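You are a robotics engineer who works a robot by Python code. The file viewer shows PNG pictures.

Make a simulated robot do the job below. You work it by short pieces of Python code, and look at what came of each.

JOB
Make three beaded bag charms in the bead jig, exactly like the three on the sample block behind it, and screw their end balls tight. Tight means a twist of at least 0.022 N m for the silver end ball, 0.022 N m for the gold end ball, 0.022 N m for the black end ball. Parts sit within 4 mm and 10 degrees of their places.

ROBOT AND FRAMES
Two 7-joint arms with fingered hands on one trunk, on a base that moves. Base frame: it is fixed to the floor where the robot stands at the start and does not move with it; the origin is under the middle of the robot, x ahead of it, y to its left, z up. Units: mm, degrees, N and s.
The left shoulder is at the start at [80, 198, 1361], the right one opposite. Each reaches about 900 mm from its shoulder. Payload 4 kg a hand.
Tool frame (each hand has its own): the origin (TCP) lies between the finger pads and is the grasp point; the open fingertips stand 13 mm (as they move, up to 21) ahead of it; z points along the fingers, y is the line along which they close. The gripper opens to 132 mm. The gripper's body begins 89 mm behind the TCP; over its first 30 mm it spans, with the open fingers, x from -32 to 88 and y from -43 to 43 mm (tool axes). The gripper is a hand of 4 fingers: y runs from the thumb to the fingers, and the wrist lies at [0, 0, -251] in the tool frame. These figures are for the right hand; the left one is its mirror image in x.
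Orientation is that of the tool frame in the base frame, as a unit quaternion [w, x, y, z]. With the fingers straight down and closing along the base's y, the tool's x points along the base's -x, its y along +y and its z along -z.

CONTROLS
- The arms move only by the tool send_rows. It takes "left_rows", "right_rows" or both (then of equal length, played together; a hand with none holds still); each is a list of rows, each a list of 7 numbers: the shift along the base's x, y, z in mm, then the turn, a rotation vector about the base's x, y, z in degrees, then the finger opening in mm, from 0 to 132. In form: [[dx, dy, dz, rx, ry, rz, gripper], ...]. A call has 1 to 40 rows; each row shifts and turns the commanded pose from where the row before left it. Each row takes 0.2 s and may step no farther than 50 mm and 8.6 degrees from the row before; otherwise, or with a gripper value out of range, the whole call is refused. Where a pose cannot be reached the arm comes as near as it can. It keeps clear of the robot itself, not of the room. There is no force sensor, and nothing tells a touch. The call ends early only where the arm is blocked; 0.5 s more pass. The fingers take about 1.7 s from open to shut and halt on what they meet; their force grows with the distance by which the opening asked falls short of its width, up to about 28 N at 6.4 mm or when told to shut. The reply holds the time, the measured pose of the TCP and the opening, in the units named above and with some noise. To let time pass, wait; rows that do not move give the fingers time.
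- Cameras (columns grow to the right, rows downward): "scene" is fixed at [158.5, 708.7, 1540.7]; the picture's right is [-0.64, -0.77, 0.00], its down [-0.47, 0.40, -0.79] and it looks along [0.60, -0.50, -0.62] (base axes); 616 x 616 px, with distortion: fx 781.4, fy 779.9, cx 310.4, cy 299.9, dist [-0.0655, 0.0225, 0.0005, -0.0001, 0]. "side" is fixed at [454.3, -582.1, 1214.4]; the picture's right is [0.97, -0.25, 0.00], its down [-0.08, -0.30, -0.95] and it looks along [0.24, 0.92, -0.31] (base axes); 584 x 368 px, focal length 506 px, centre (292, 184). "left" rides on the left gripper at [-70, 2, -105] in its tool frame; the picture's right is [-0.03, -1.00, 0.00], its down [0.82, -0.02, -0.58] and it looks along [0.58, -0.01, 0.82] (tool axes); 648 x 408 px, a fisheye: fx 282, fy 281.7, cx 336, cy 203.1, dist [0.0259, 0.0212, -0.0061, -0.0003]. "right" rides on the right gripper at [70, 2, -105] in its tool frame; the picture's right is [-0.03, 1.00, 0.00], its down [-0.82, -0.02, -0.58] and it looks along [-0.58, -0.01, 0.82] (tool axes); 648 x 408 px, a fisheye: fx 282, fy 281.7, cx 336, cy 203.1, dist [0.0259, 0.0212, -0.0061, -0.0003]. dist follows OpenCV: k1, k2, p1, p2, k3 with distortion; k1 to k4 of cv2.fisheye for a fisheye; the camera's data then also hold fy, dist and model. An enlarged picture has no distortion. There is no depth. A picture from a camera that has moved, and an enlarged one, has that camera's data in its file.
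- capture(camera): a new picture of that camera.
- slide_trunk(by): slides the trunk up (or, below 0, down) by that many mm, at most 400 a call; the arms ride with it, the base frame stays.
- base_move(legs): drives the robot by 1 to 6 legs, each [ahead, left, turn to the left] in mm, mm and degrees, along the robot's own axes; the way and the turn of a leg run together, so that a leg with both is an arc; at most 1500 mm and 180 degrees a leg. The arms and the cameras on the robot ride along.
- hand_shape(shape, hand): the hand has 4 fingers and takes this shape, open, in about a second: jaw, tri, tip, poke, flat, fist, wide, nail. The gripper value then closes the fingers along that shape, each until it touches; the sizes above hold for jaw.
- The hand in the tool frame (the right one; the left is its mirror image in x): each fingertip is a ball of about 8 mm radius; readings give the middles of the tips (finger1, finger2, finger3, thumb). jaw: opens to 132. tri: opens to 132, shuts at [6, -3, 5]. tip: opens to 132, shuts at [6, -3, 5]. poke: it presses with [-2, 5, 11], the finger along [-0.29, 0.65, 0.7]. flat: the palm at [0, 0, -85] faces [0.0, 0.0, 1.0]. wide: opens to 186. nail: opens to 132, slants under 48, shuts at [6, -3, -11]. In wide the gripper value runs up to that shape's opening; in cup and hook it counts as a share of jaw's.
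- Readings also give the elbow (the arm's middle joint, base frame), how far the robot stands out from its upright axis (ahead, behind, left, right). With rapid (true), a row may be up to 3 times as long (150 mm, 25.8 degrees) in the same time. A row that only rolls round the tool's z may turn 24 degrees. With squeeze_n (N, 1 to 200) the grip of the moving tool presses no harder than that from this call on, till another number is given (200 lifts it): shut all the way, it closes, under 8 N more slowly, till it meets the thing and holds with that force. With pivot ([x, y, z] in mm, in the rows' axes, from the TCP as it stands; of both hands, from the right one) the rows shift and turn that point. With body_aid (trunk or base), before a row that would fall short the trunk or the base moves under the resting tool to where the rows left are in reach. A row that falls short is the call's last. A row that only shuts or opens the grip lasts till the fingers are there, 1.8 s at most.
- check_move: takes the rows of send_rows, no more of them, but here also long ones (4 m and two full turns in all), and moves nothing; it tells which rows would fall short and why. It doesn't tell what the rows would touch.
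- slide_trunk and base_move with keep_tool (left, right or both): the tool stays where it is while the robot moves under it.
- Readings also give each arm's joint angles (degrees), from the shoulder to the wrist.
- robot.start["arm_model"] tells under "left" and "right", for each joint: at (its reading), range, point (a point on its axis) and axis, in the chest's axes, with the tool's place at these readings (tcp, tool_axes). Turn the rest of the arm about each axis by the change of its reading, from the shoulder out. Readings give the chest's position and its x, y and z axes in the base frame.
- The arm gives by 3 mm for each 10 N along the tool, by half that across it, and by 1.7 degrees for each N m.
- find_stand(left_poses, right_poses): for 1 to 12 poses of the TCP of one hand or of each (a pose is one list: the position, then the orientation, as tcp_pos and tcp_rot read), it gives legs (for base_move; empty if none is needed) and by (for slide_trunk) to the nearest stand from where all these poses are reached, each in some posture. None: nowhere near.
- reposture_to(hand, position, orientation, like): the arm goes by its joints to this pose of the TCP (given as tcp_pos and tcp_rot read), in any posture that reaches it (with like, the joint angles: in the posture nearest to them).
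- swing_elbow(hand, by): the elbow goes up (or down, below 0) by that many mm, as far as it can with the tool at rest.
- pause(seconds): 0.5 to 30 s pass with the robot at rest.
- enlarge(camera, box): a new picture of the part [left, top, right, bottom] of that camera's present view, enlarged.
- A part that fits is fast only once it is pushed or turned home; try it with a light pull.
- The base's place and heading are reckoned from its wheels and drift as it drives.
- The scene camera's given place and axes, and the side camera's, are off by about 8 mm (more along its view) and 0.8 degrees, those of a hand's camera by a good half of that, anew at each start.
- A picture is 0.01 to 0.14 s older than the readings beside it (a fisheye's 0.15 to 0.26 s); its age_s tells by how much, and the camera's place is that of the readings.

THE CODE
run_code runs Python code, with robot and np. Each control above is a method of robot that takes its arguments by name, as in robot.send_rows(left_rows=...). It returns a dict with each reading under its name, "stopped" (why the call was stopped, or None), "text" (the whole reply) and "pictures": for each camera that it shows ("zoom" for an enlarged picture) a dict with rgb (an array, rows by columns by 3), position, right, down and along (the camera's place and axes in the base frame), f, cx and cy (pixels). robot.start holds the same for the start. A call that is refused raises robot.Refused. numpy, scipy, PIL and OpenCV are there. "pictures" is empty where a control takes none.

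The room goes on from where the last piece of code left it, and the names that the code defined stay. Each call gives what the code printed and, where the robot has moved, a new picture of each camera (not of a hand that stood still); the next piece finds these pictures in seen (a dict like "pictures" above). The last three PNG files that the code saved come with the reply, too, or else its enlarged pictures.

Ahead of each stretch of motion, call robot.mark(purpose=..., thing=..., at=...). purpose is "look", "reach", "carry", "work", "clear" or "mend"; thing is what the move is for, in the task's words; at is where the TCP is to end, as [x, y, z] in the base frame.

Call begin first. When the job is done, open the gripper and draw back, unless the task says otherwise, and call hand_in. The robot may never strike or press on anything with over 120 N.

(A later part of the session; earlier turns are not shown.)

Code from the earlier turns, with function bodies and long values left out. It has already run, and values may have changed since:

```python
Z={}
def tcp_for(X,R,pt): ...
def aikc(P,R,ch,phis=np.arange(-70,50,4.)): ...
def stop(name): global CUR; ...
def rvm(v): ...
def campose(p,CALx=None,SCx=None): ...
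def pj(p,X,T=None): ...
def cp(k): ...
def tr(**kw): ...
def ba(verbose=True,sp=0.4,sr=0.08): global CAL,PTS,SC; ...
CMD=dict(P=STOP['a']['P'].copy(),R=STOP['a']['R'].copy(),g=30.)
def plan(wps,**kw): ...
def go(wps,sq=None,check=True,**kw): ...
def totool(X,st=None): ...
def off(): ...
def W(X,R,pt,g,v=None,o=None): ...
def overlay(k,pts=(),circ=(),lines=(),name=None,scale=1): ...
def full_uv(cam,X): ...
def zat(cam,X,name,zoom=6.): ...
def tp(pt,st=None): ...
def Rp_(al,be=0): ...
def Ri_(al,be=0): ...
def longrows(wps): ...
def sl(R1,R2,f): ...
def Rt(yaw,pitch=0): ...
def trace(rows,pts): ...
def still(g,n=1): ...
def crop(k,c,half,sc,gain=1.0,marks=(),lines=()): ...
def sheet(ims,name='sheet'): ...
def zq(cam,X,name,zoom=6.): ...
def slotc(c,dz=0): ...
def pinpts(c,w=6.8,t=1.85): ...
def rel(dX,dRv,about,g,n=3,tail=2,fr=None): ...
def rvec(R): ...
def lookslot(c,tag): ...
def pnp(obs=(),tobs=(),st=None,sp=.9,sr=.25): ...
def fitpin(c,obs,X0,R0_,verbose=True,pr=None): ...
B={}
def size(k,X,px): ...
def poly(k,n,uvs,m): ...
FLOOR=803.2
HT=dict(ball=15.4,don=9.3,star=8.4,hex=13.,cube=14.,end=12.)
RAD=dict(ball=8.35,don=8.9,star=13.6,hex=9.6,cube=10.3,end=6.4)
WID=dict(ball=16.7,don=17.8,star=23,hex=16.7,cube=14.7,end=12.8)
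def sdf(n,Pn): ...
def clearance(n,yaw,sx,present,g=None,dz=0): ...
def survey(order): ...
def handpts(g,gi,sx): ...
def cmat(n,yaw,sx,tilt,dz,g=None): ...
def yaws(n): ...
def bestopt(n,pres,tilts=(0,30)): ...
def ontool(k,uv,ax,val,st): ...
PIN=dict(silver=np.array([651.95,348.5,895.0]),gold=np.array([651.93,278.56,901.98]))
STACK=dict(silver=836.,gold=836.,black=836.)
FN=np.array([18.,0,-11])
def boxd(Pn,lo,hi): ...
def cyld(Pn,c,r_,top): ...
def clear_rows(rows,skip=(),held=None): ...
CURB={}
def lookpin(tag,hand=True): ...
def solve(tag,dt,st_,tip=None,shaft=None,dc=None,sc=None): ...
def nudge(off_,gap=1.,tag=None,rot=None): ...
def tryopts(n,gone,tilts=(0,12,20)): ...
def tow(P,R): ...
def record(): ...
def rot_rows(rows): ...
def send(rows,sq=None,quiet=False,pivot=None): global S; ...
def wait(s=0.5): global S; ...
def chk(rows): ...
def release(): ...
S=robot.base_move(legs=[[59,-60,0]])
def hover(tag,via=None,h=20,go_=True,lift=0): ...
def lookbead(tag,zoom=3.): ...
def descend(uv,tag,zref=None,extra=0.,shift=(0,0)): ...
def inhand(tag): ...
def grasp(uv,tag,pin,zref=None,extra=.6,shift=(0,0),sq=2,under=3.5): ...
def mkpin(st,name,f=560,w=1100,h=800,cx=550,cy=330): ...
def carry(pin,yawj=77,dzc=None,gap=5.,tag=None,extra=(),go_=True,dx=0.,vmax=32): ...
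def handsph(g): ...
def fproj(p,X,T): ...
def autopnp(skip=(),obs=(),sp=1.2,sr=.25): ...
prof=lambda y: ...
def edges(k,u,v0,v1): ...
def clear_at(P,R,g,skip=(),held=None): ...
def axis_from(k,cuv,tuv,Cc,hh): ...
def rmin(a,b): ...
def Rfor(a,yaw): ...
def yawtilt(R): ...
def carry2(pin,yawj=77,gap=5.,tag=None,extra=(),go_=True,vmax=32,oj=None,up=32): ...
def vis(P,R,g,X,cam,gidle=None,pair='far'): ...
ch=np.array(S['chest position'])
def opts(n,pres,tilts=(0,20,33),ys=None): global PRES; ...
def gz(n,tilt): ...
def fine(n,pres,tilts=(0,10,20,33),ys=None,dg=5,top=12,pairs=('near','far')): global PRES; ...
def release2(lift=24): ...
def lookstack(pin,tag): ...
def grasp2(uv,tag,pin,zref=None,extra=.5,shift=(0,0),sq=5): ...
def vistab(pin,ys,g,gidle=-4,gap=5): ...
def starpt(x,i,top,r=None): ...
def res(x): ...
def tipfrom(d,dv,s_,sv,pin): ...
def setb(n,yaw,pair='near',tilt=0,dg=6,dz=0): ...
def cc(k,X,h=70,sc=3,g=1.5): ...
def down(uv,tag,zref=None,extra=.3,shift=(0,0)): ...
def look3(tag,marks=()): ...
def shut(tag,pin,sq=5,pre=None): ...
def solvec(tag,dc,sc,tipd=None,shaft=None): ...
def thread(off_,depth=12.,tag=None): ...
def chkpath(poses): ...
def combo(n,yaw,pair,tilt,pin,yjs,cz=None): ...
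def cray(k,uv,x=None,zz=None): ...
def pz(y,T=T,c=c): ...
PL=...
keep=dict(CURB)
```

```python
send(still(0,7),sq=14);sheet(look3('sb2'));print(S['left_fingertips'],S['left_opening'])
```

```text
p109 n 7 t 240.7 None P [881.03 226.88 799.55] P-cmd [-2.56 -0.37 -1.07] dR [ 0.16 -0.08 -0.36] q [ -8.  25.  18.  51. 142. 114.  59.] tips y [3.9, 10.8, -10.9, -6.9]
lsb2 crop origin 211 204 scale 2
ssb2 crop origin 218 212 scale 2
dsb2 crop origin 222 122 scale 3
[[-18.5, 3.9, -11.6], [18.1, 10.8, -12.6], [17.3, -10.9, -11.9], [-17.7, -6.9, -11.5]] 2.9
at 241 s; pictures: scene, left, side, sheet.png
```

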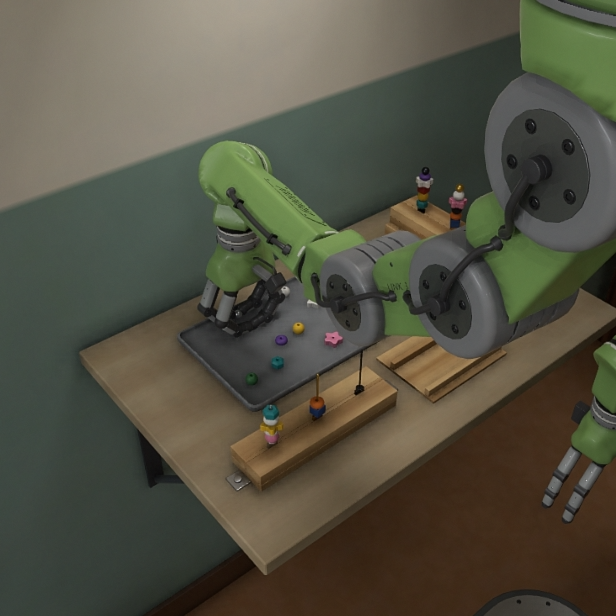

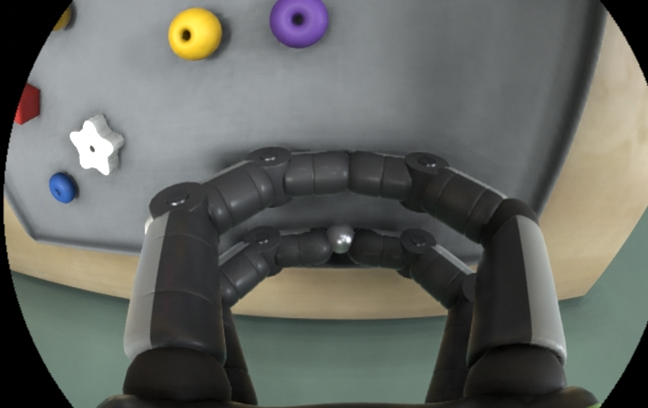

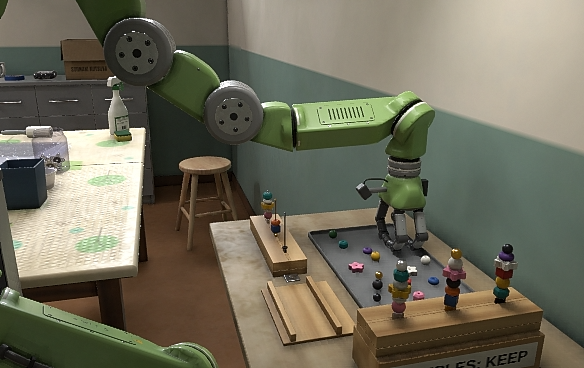

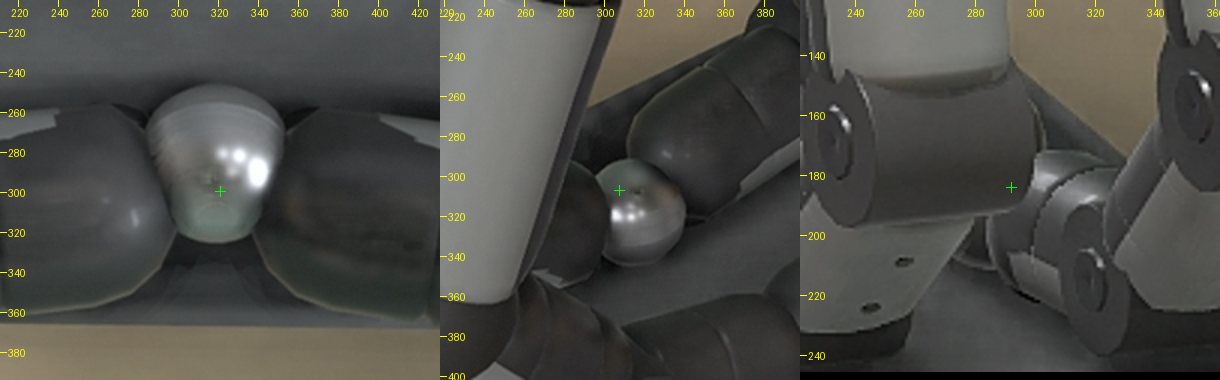

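```python
autopnp(skip=('silver',))
for l,s_,ul,us in(('lsba','ssba',(319,289),(313,315.5)),('lsb2','ssb2',(318.5,286),(314,318))):
    Cc,e=tr(**{l:ul,s_:us});print(Cc,e,totool(Cc,Z[l]['stop']))
X=tp(FN);zq('left',X,'lsbz',6)
sheet([crop('lsbz',pj(Z['lsbz'],X),(170,130),2,1.6),crop('ssb2',(310,310),(65,65),4,1.6),crop('ssba',(310,310),(65,65),4,1.6)])
```

```text
pnp ['bdon', 'yball'] corr [ 0.62  0.52 -0.29  0.14  0.    0.01] res [ 0.2 -0.1 -0.   0.1] P-cmd [-1.94  0.15 -1.37]
[898.14 226.81 809.59] [0.1, 0.1] [17.2   0.36 -9.13]
[897.07 226.7  808.94] [0.6, 0.6] [15.44  0.55 -9.66]
lsbz crop origin 154 180 scale 2
ssb2 crop origin 245 245 scale 4
ssba crop origin 245 245 scale 4
at 241 s; pictures: sheet.png
```

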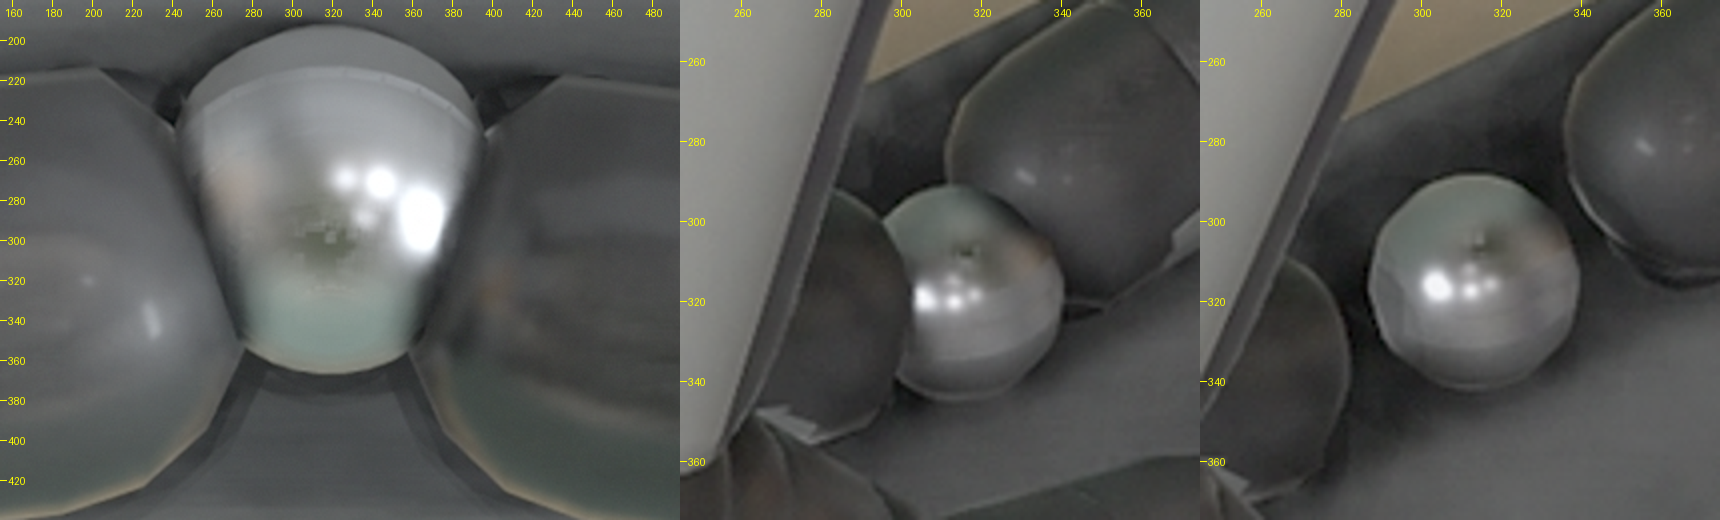

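```python
send(still(0,5));X=tp(FN);zq('left',X,'lsbz2',6);zq('scene',X,'ssb3',6)
sheet([crop('lsbz',pj(Z['lsbz'],X),(170,130),2,1.6),crop('lsbz2',pj(Z['lsbz2'],X),(170,130),2,1.6),crop('ssb3',(310,310),(65,65),4,1.6)]);print(S['left_fingertips'])
```

```text
p110 n 5 t 241.8 None P [880.95 226.88 799.48] P-cmd [-2.65 -0.37 -1.15] dR [ 0.16 -0.04 -0.36] q [ -8.  25.  18.  51. 142. 114.  59.] tips y [3.9, 10.8, -10.9, -5.9]
lsbz crop origin 147 175 scale 2
lsbz2 crop origin 154 180 scale 2
ssb3 crop origin 245 245 scale 4
[[-18.5, 3.9, -11.6], [18.1, 10.8, -12.6], [17.3, -10.9, -11.9], [-18.2, -5.9, -11.5]]
at 242 s; pictures: scene, side, sheet.png
```

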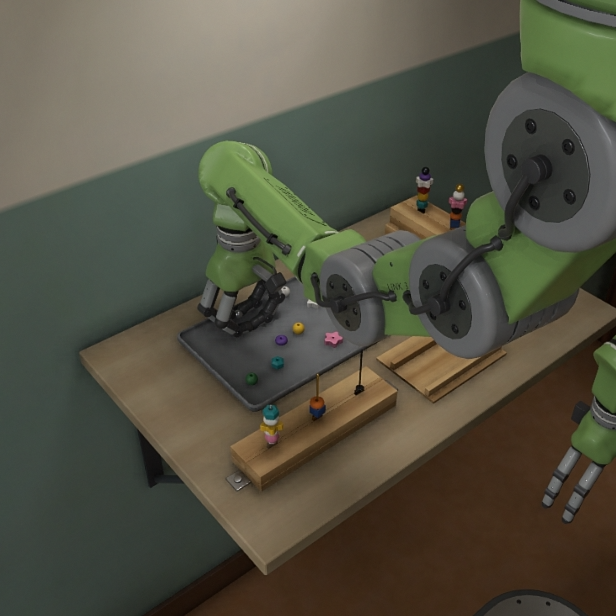

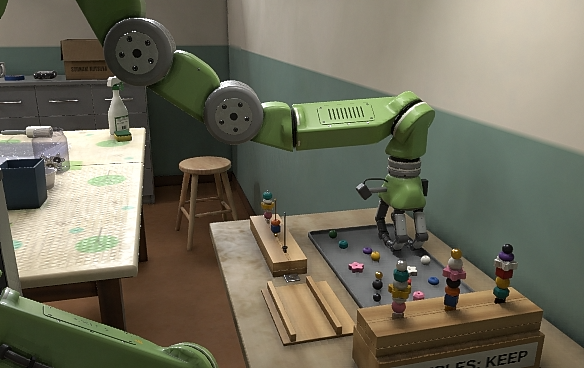

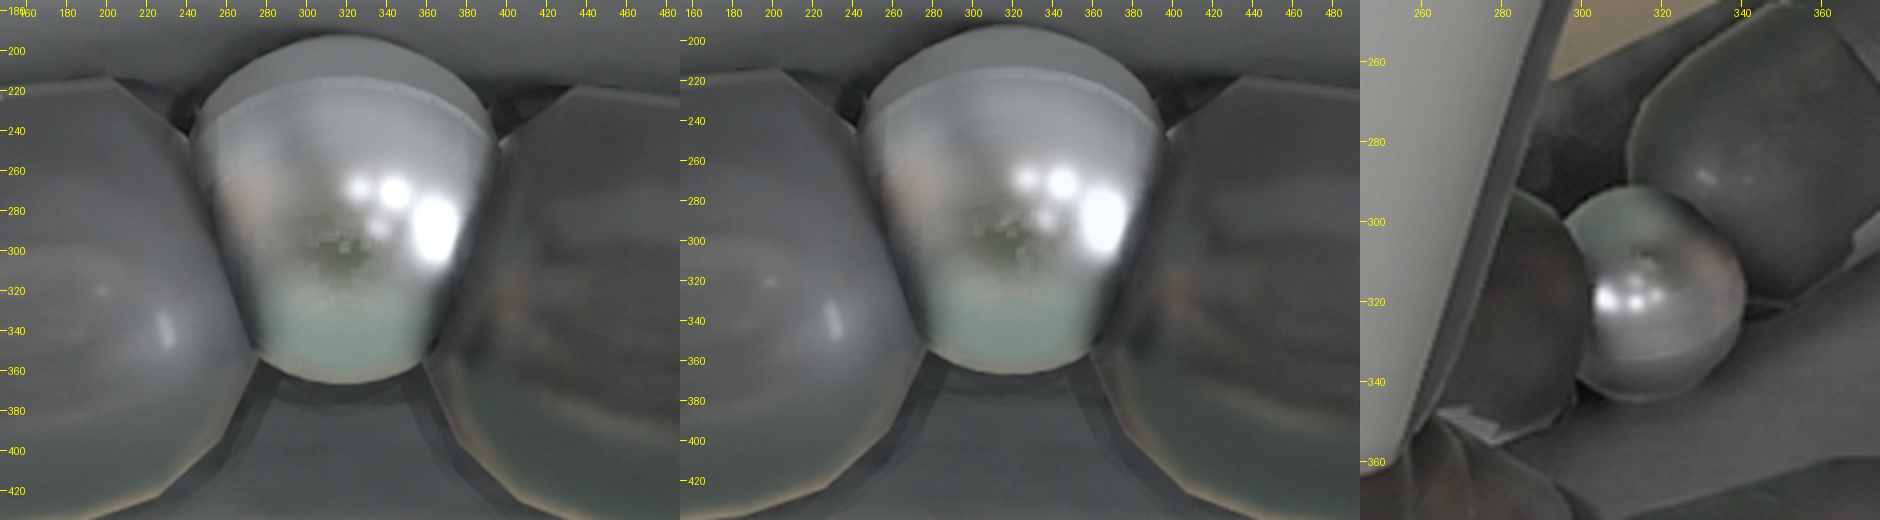

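```python
robot.mark(purpose='carry',thing='silver end ball',at=list(PIN['silver']+[-9,15,-8]))
send([[0,0,d,0,0,0,0] for d in(3,4,3,0,0)]);X=tp(FN);zq('left',X,'lsbz3',6);zq('scene',X,'ssb4',6);zq('side',X,'dsb4',6)
sheet([crop('lsbz3',(324,310),(170,130),2,1.6),crop('ssb4',(310,310),(65,65),4,1.6),crop('dsb4',(290,195),(45,43),6,1.6)]);print(S['left_fingertips'])
```

```text
p111 n 5 t 242.9 None P [880.04 228.08 809.54] P-cmd [-3.55  0.83 -1.08] dR [ 0.2  -0.15 -0.42] q [ -8.  24.  20.  52. 141. 117.  58.] tips y [3.9, 10.8, -10.9, -6.3]
lsbz3 crop origin 154 180 scale 2
ssb4 crop origin 245 245 scale 4
dsb4 crop origin 245 152 scale 6
[[-18.5, 3.9, -11.6], [18.1, 10.8, -12.6], [17.3, -10.9, -11.9], [-18.2, -6.3, -12.2]]
at 243 s; pictures: scene, left, side, sheet.png
```

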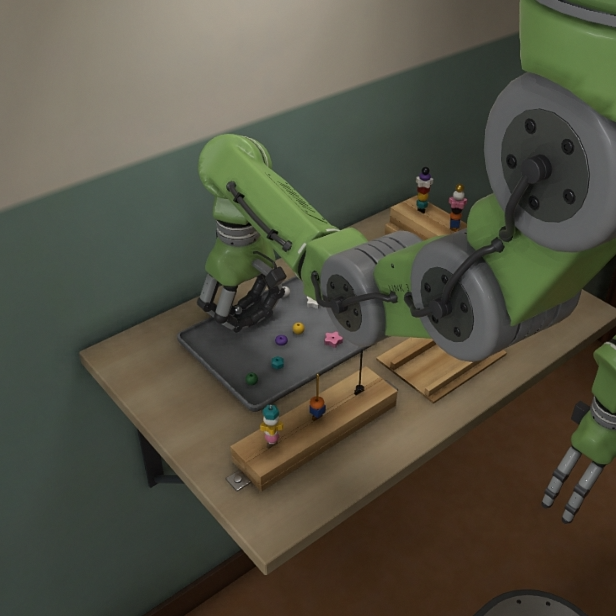

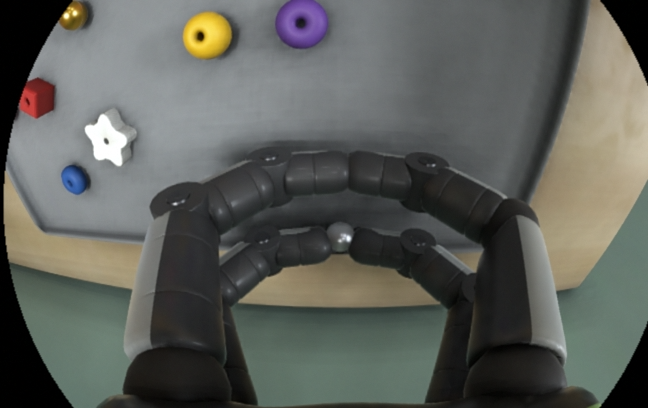

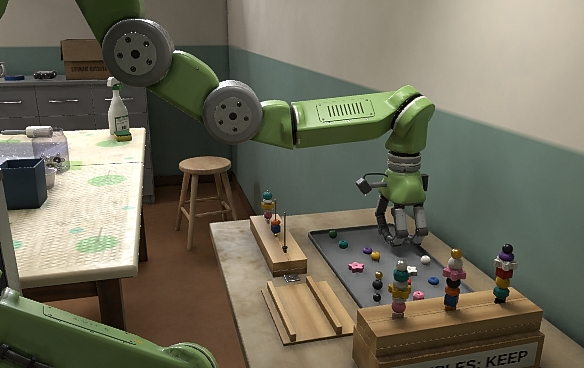

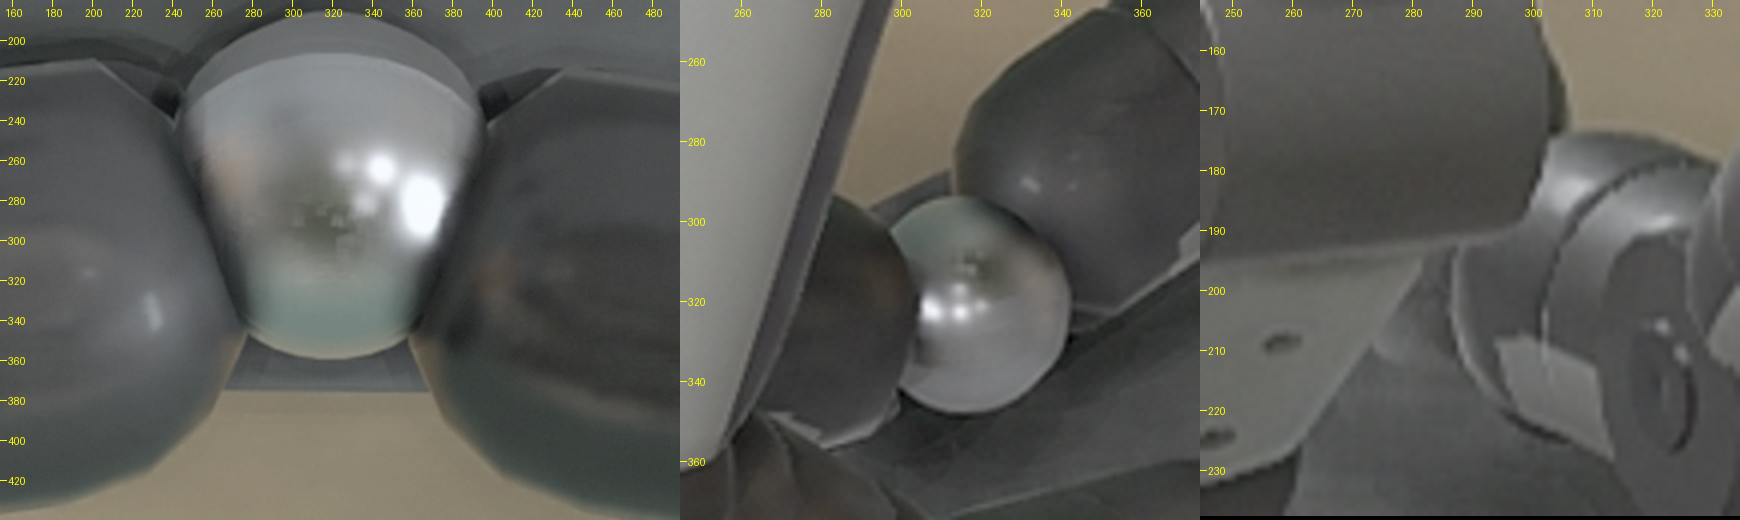

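```python
S=robot.slide_trunk(by=35);CMD['P']=CMD['P']+[0,0,35];st=record();print(CUR,S['stopped'],S['chest position'],st['P']-CMD['P'],S['left_fingertips'])
ch=ch+[0,0,35]
X=tp(FN);zq('left',X,'lsbz4',6);zq('scene',X,'ssb5',6);zq('side',X,'dsb5',6)
sheet([crop('lsbz4',(324,310),(170,130),2,1.6),crop('ssb5',(310,310),(65,65),4,1.6),crop('dsb5',(290,195),(45,43),6,1.6)])
```

```text
p112 None [291.9, 89.5, 1354.8] [-3.05  0.28 -1.53] [[-18.5, 3.9, -11.6], [18.1, 10.8, -12.6], [17.3, -10.9, -11.9], [-18.2, -6.3, -12.2]]
lsbz4 crop origin 154 180 scale 2
ssb5 crop origin 245 245 scale 4
dsb5 crop origin 245 152 scale 6
at 244 s; pictures: scene, right, left, side, sheet.png
```

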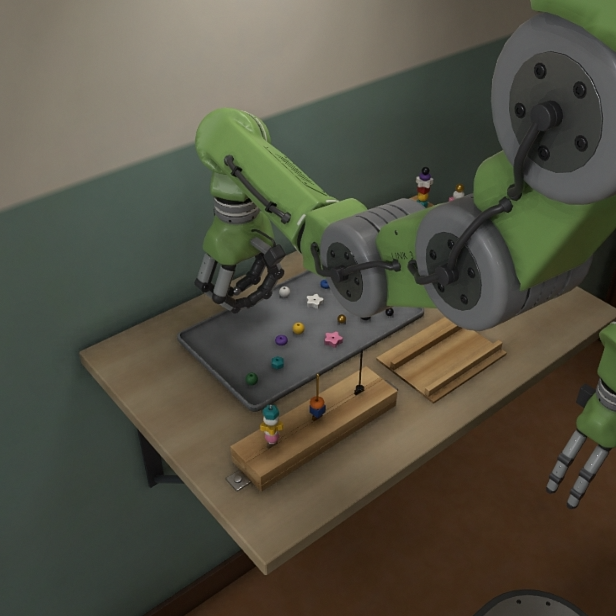

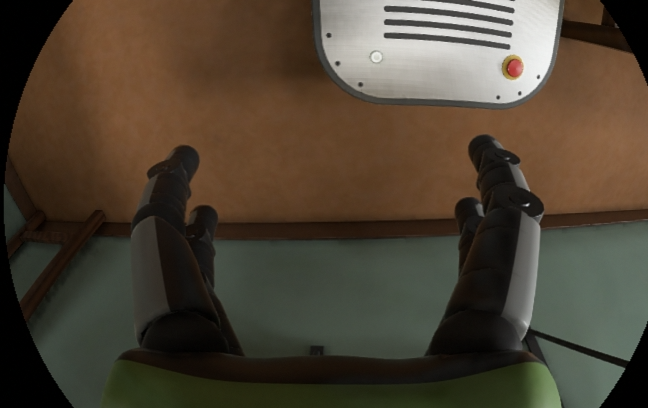

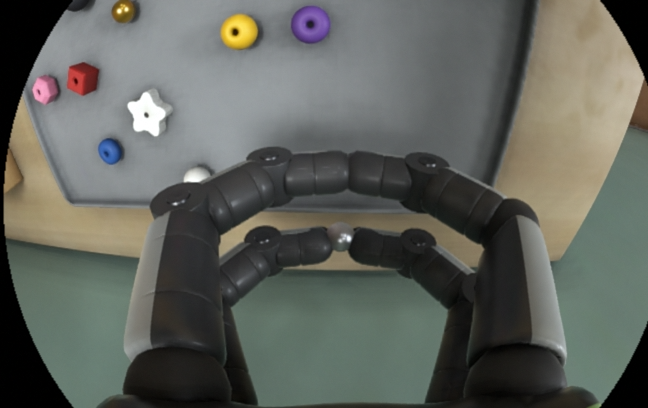

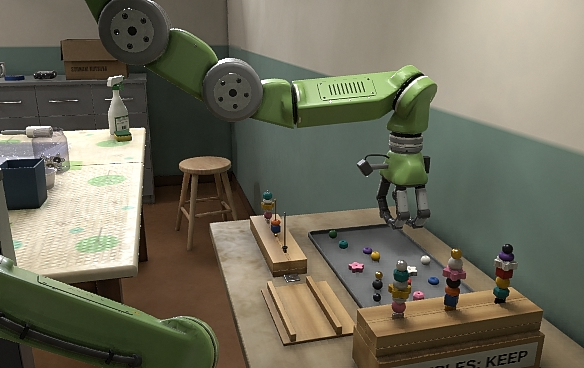

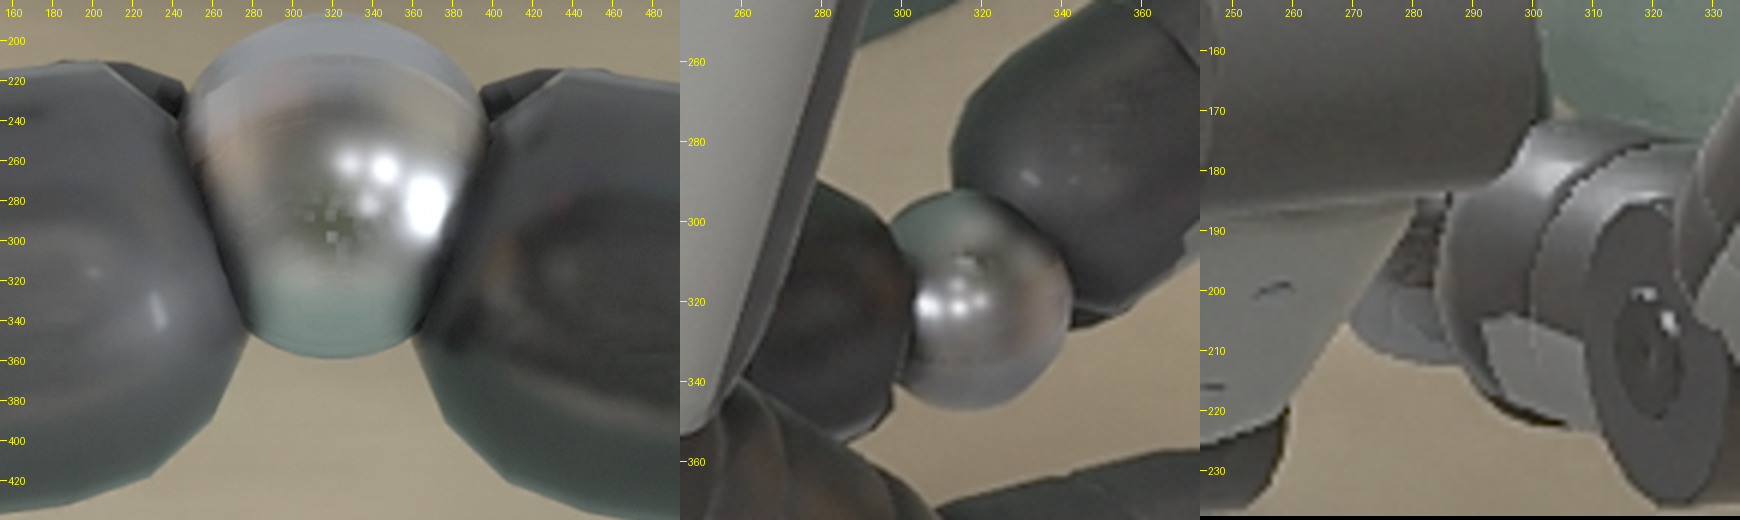

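```python
autopnp(skip=('silver',))
Cc,e=tr(lsbz4=(321,272.5),ssb5=(315.5,319.5));print(totool(Cc),e,cray('lsbz4',(321,272.5),zz=-9))
CURB['c']=totool(Cc);CURB['a']=np.array([0,0,-1.])
vistab('silver',range(110,290,15),6,gap=3)
c=CURB['c'];T=PIN['silver']+[0,0,3]
def pz(y,T,c): return (tcp_for(T,Rt(y,0),c),Rt(y,0))
pre=[(pz(120,T,c)[0]+[0,0,25],Rt(120,0)),pz(120,T,c)]
print(chkpath(pre+[pz(y,T,c) for y in range(100,-61,-20)]))
print(chkpath(pre+[pz(y,T,c) for y in range(140,341,20)]))
```

```text
pnp ['bdon', 'yball', 'red'] corr [ 0.01 -0.22 -0.01  0.04 -0.1  -0.  ] res [-0.4  1.1 -0.3 -0.   0.9 -0.8] P-cmd [-3.03  0.05 -1.54]
[16.38  0.26 -8.22] [0.2, 0.2] [16.    0.23 -9.  ]
110 {'scene': [2.9, 2.7, 2.3], 'side': [1.6, 4.1, 10.4]} [53.2, 'goldstack']
125 {'scene': [3.1, 4.4, 3.0], 'side': [0.3, 2.3, 9.0]} [44.9, 'goldpin']
140 {'scene': [-13.4, -6.3, -1.9], 'side': [-0.9, 0.7, 7.9]} [34.7, 'goldpin']
155 {'scene': [-1.2, 2.8, 3.8], 'side': [-2.3, -0.2, 7.3]} [24.7, 'goldpin']
170 {'scene': [3.1, 4.1, 2.8], 'side': [-5.6, 0.1, 7.4]} [17.2, 'goldpin']
185 {'scene': [-2.0, 0.1, 0.6], 'side': [-0.5, 1.3, 8.3]} [16.7, 'goldpin']
200 {'scene': [-5.8, -7.3, -6.0], 'side': [0.5, 3.0, 9.5]} [15.9, 'goldpin']
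215 {'scene': [2.7, -2.7, 0.3], 'side': [-7.9, -0.1, 6.6]} [8.0, 'goldpin']
230 {'scene': [-4.2, -5.5, -5.9], 'side': [0.8, -3.5, 3.2]} [8.8, 'goldpin']
245 {'scene': [-3.0, -7.6, -5.3], 'side': [3.1, -5.5, -0.1]} [17.8, 'goldpin']
260 {'scene': [2.4, -4.7, -1.3], 'side': [3.1, -3.0, 1.0]} [24.1, 'goldpin']
275 {'scene': [2.8, -1.9, 1.0], 'side': [3.1, -6.0, 0.5]} [26.2, 'goldpin']
 row 11, 12 (row 11: the arm would meet the robot's body; short by 5.0 mm and 18.0 degrees; another pos /12
ok
at 244 s; pictures: scene, side
```

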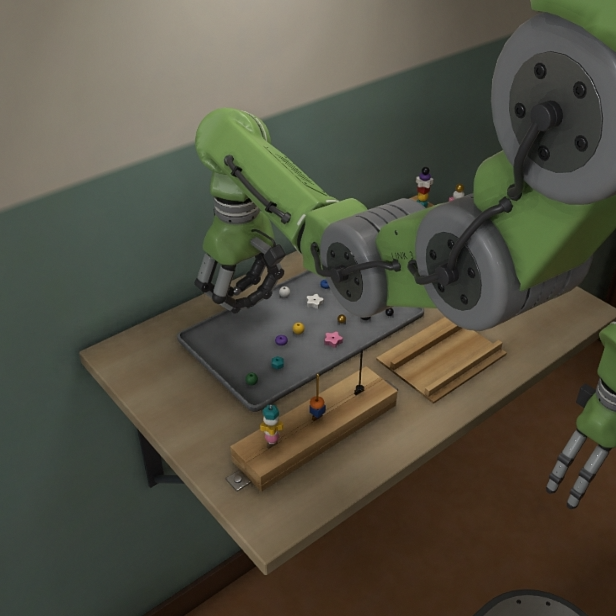

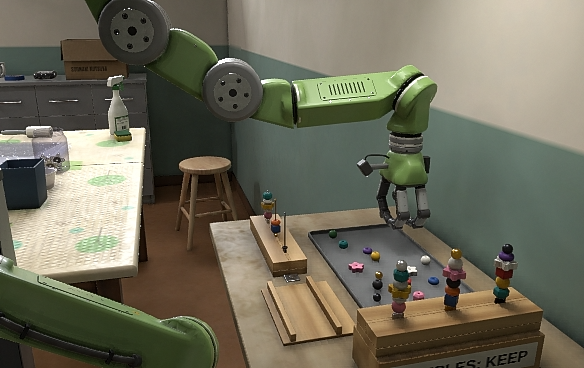

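```python
CURB['c']=np.array([16.3,.25,-8.4]);WID['end']=13.4;RAD['end']=6.7;HT['end']=11.6
carry2('silver',yawj=115,gap=4,oj=(np.array([-2.2,0.,-3.]),np.eye(3)),vmax=30,tag='sb6',up=12)
```

```text
rows 15 clear (32.9, 'wall', 0)
p113 n 15 t 248.2 None P [644.84 361.98 897.64] P-cmd [-2.26 -1.19 -1.95] dR [-0.19  0.05  0.05] q [ 14. -40.  62.  87. 126. 141. -44.] tips y [3.9, 10.8, -10.9, -6.3]
dsb6 crop origin 252 136 scale 5
ssb6 crop origin 248 225 scale 3
lsb6 crop origin 236 135 scale 2
pred top: side [292.04 158.27] scene [313.22 272.2 ]  tip: side [291.96 205.73] scene [310.56 336.42]
at 248 s; pictures: scene, left, side, sheet.png
```

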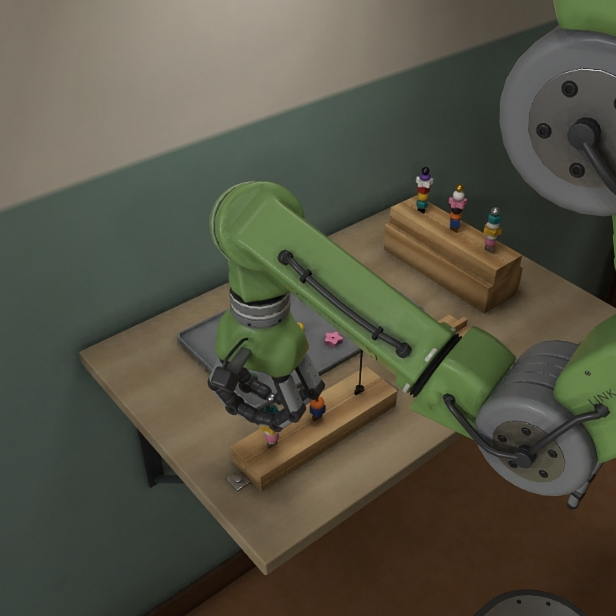

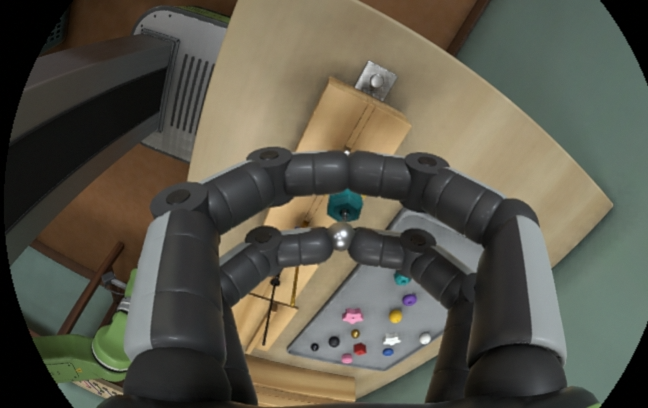

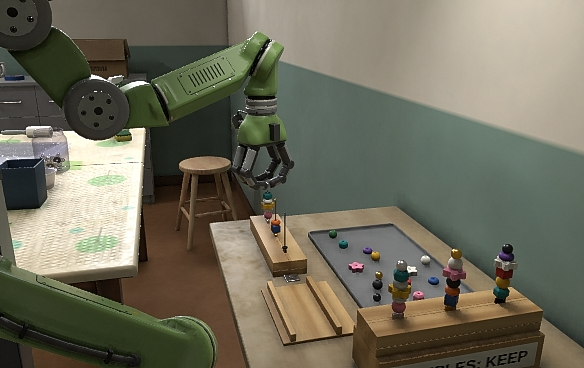

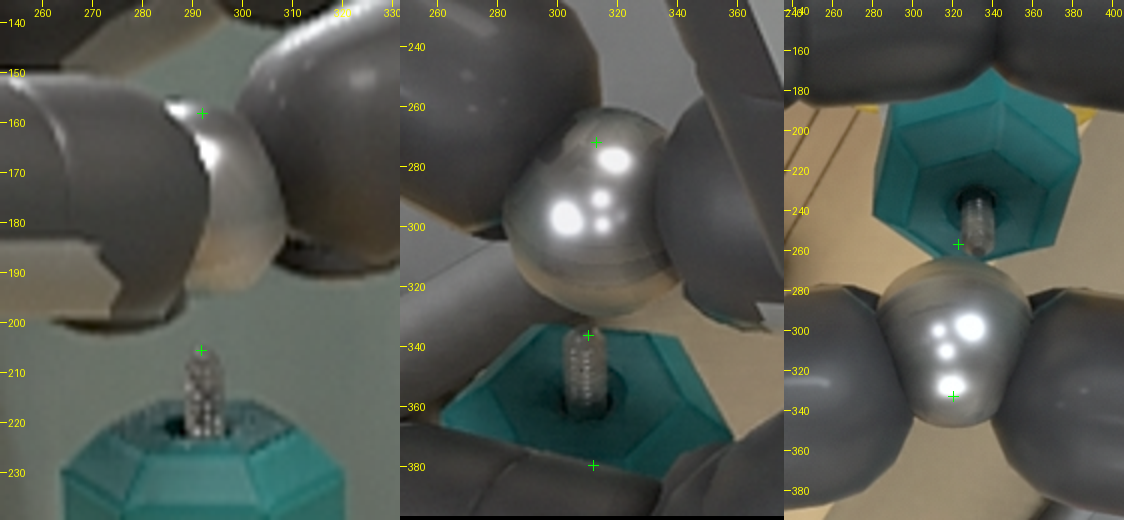

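```python
Cb,e=tr(dsb6=(289.3,175.9),ssb6=(316.7,295.6));Tp,e2=tr(dsb6=(292.3,205.3),ssb6=(309.3,335.8));print(Cb,e,Tp,e2,'ball-tip',Cb-Tp,'tool',totool(Cb))
print('hand: ball',pj(Z['lsb6'],Cb),'seen (321,306.5); tip',pj(Z['lsb6'],Tp),'seen (333,257)')
zq('left',Cb-[0,0,6],'lsb6z',6)
sheet([crop('lsb6z',(324,324),(130,170),2,1.5,marks=[Cb,Tp]),crop('dsb6',(292,190),(35,42),8,1.6,marks=[Cb,Tp])])
```

```text
[650.65 347.05 906.04] [0.2, 0.2] [651.73 348.44 895.29] [0.0, 0.0] ball-tip [-1.08 -1.39 10.75] tool [16.    1.07 -8.35]
hand: ball [314.77 304.84] seen (321,306.5); tip [324.35 257.04] seen (333,257)
lsb6z crop origin 194 154 scale 2
dsb6 crop origin 257 148 scale 8
at 248 s; pictures: sheet.png
```

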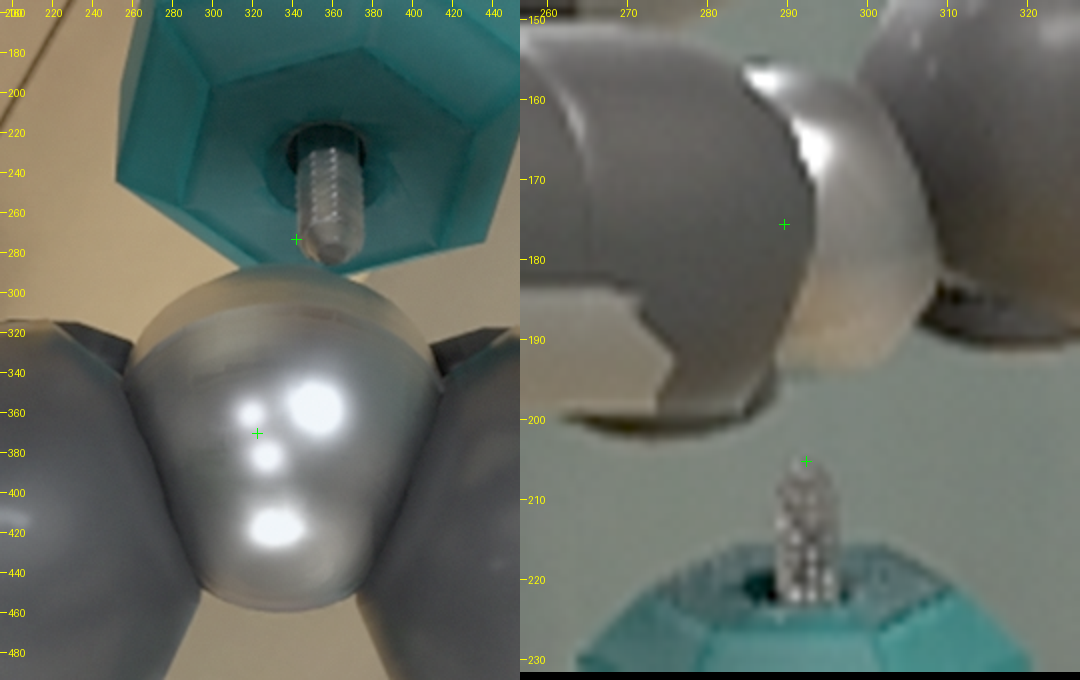

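```python
PIN['silver']=np.array([651.7,348.4,895.2])
send([[1.2,1.6,-2.,0,0,0,0],[0,0,-2.4,0,0,0,0]]+still(0,3))
def lookball(tag,pin,hand=True):
    T=PIN[pin];zq('side',T+[0,0,3],'d'+tag);zq('scene',T+[0,0,3],'s'+tag)
    ims=[crop('d'+tag,pj(Z['d'+tag],T+[0,0,1]),(40,44),6,1.5,marks=[T]),crop('s'+tag,pj(Z['s'+tag],T+[0,0,1]),(60,66),4,1.5,marks=[T])]
    if hand: zq('left',tp(CURB['c']),'l'+tag,5);ims.append(crop('l'+tag,(324,290),(110,132),2,1.5))
    sheet(ims)
lookball('sb7','silver')
```

```text
p114 n 5 t 249.3 None P [645.85 364.43 892.75] P-cmd [-2.45 -0.34 -2.44] dR [-0.13  0.08  0.04] q [ 14. -39.  61.  87. 126. 140. -44.] tips y [3.9, 10.8, -10.9, -6.3]
dsb7 crop origin 252 147 scale 6
ssb7 crop origin 249 249 scale 4
lsb7 crop origin 214 158 scale 2
at 249 s; pictures: scene, left, side, sheet.png
```

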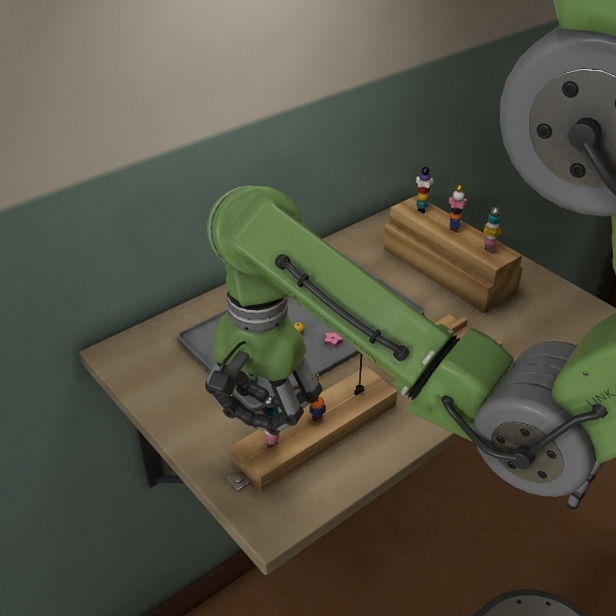

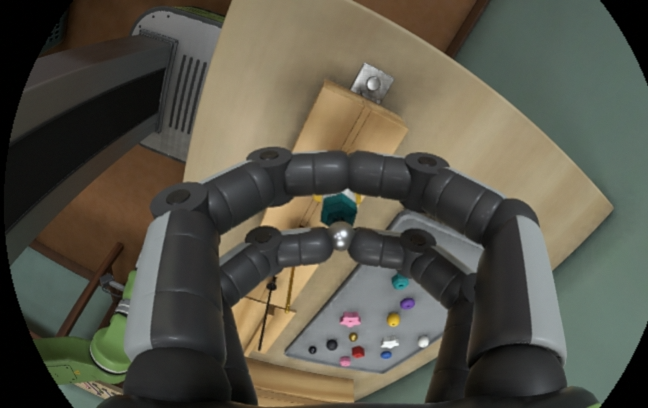

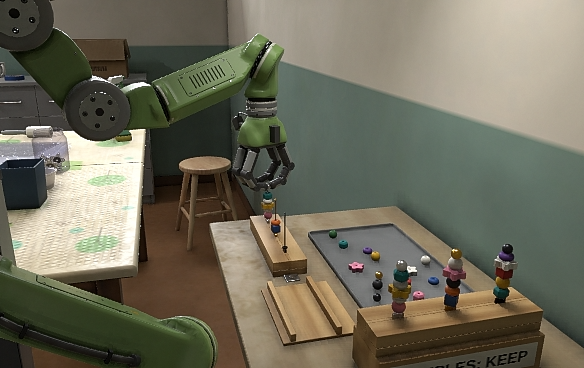

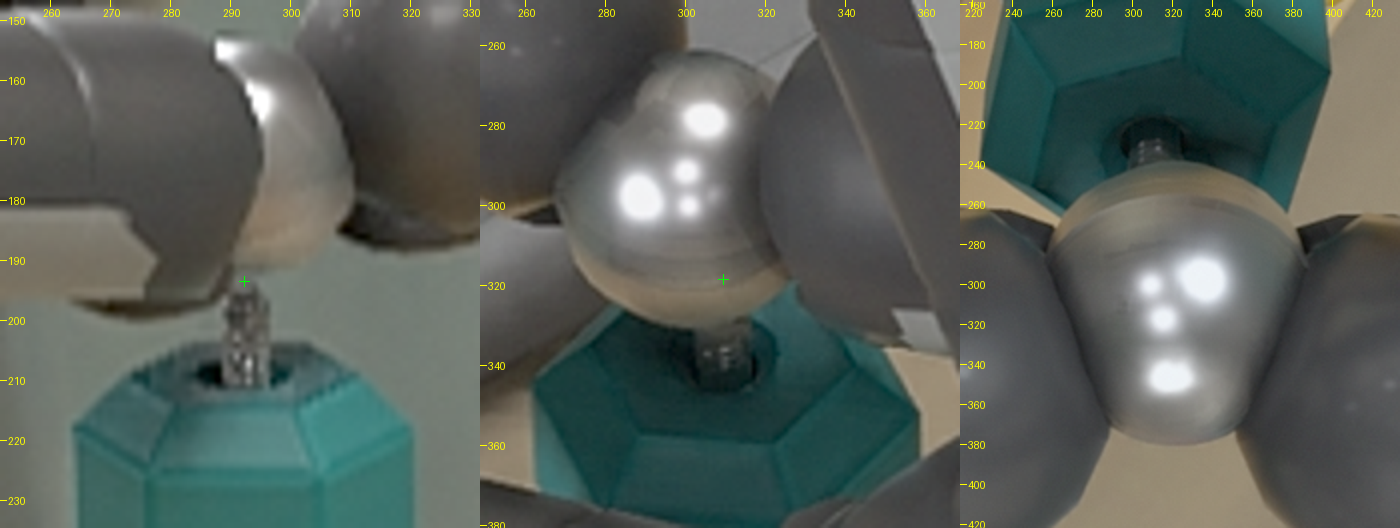

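```python
Cb,e=tr(dsb7=(290.6,173),ssb7=(302.7,296.3));print(Cb,e,'ball-tip',Cb-PIN['silver'],'tool',totool(Cb))
print('hand: ball',pj(Z['lsb7'],Cb),'seen (321,309); hexhole',pj(Z['lsb7'],np.r_[PIN['silver'][:2],888.8]),'seen (311.5,229)')
```

```text
[651.62 349.75 901.99] [0.2, 0.2] ball-tip [-0.08  1.35  6.79] tool [15.75  1.01 -9.21]
hand: ball [312.63 312.44] seen (321,309); hexhole [307.06 233.11] seen (311.5,229)
at 249 s; pictures: none, as the robot has not moved
```

```python
send([[0,-1.1,-.5,0,0,0,0],[0,0,-.5,0,0,0,0]]+still(0,3));lookball('sb8','silver')
```

```text
p115 n 5 t 250.4 None P [644.79 363.9  893.71] P-cmd [-3.51  0.24 -0.48] dR [-0.2   0.   -0.01] q [ 14. -39.  61.  87. 126. 140. -44.] tips y [3.9, 10.8, -10.9, -6.3]
dsb8 crop origin 252 147 scale 6
ssb8 crop origin 249 249 scale 4
lsb8 crop origin 214 158 scale 2
at 250 s; pictures: scene, side, sheet.png
```

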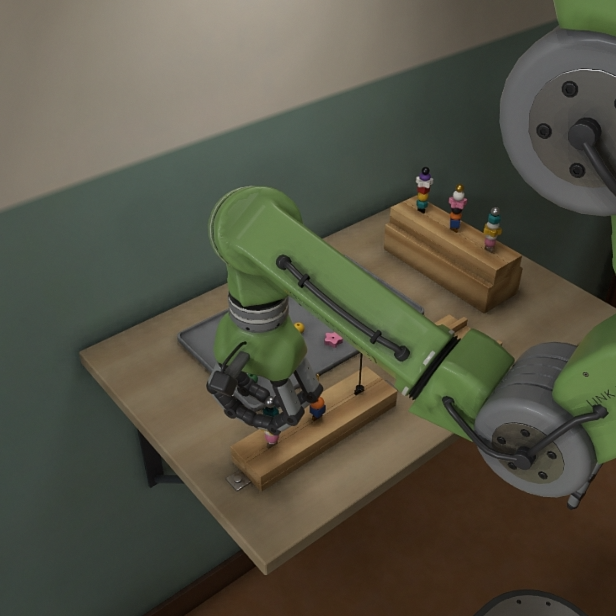

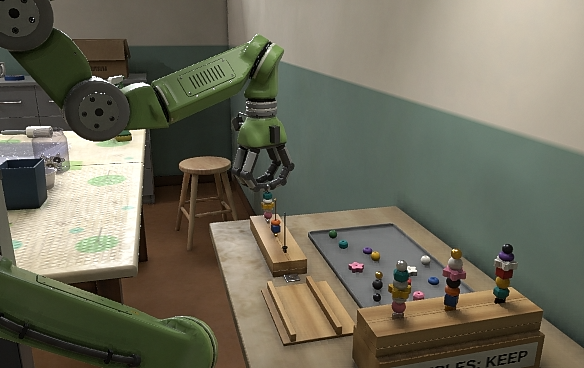

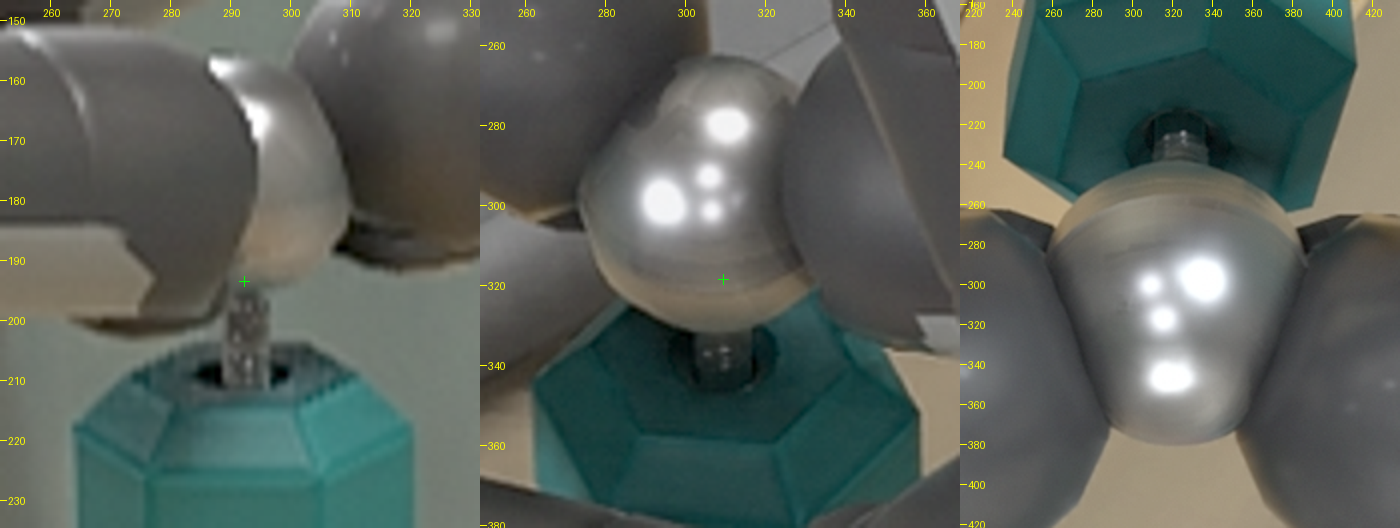

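```python
robot.mark(purpose='work',thing='silver end ball',at=list(CMD['P']+[0,0,-5]))
send([[.35,-.4,-.7,0,0,0,0],[0,0,-1.,0,0,0,0],[0,0,-1.,0,0,0,0]]+still(0,3));lookball('sb9','silver')
```

```text
p116 n 6 t 251.7 None P [645.68 362.83 890.42] P-cmd [-2.97 -0.43 -1.07] dR [-0.25  0.08  0.1 ] q [ 14. -39.  60.  87. 127. 140. -43.] tips y [3.9, 10.8, -10.9, -6.3]
dsb9 crop origin 252 147 scale 6
ssb9 crop origin 249 249 scale 4
lsb9 crop origin 214 158 scale 2
at 252 s; pictures: scene, side, sheet.png
```

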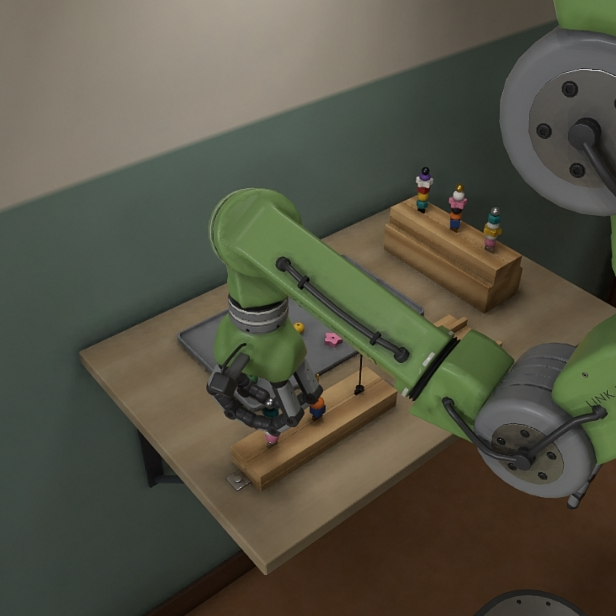

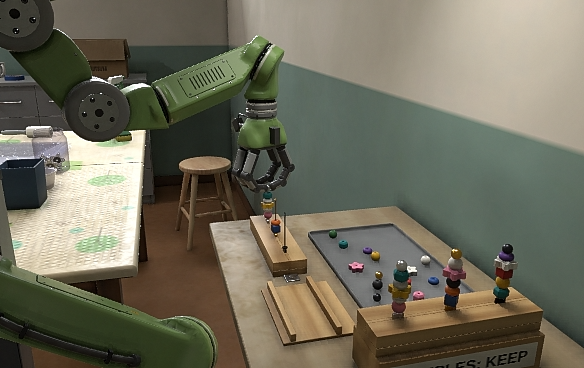

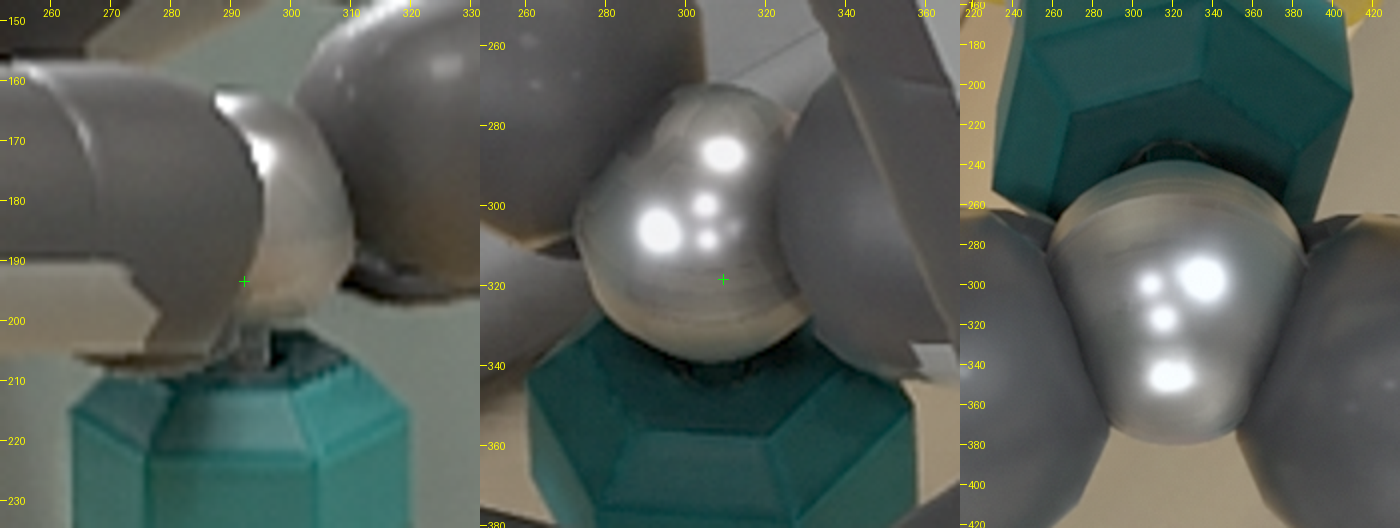

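```python
def prof(n,ramp=2):
    w=np.minimum(1,np.minimum(np.arange(1,n+1),np.arange(n,0,-1))/(ramp+1.));return w/w.sum()
def turnrows(deg,dz,g,wmax=8.5,dxy=(0,0),ramp=2):
    n=int(np.ceil(abs(deg)/wmax+ramp));w=prof(n,ramp)
    return [[dxy[0]*f,dxy[1]*f,dz*f,0,0,deg*f,g] for f in w]
CURB['c']=np.array([16.1,.25,-8.6])
rows=turnrows(-128,-.4,0)+still(0,2);rows[0][2]-=.7;print(len(rows))
send(rows,pivot=CMD['R']@CURB['c'])
print(yawtilt(CMD['R']),CMD['P']+CMD['R']@CURB['c'],tp(CURB['c']));lookball('sc1','silver')
```

```text
20
p117 n 20 t 255.8 None P [667.92 346.14 889.22] P-cmd [-2.94  1.44 -1.16] dR [ 0.34  0.14 -0.06] q [   9.  -39.   67.   78.  129.  135. -164.] tips y [3.9, 10.8, -10.9, -6.3]
(np.float64(-13.000000000000009), np.float64(1.022277351752525e-16)) [655.23 348.57 898.99] [652.31 349.97 897.89]
dsc1 crop origin 252 147 scale 6
ssc1 crop origin 249 249 scale 4
lsc1 crop origin 214 158 scale 2
at 256 s; pictures: scene, left, side, sheet.png
```

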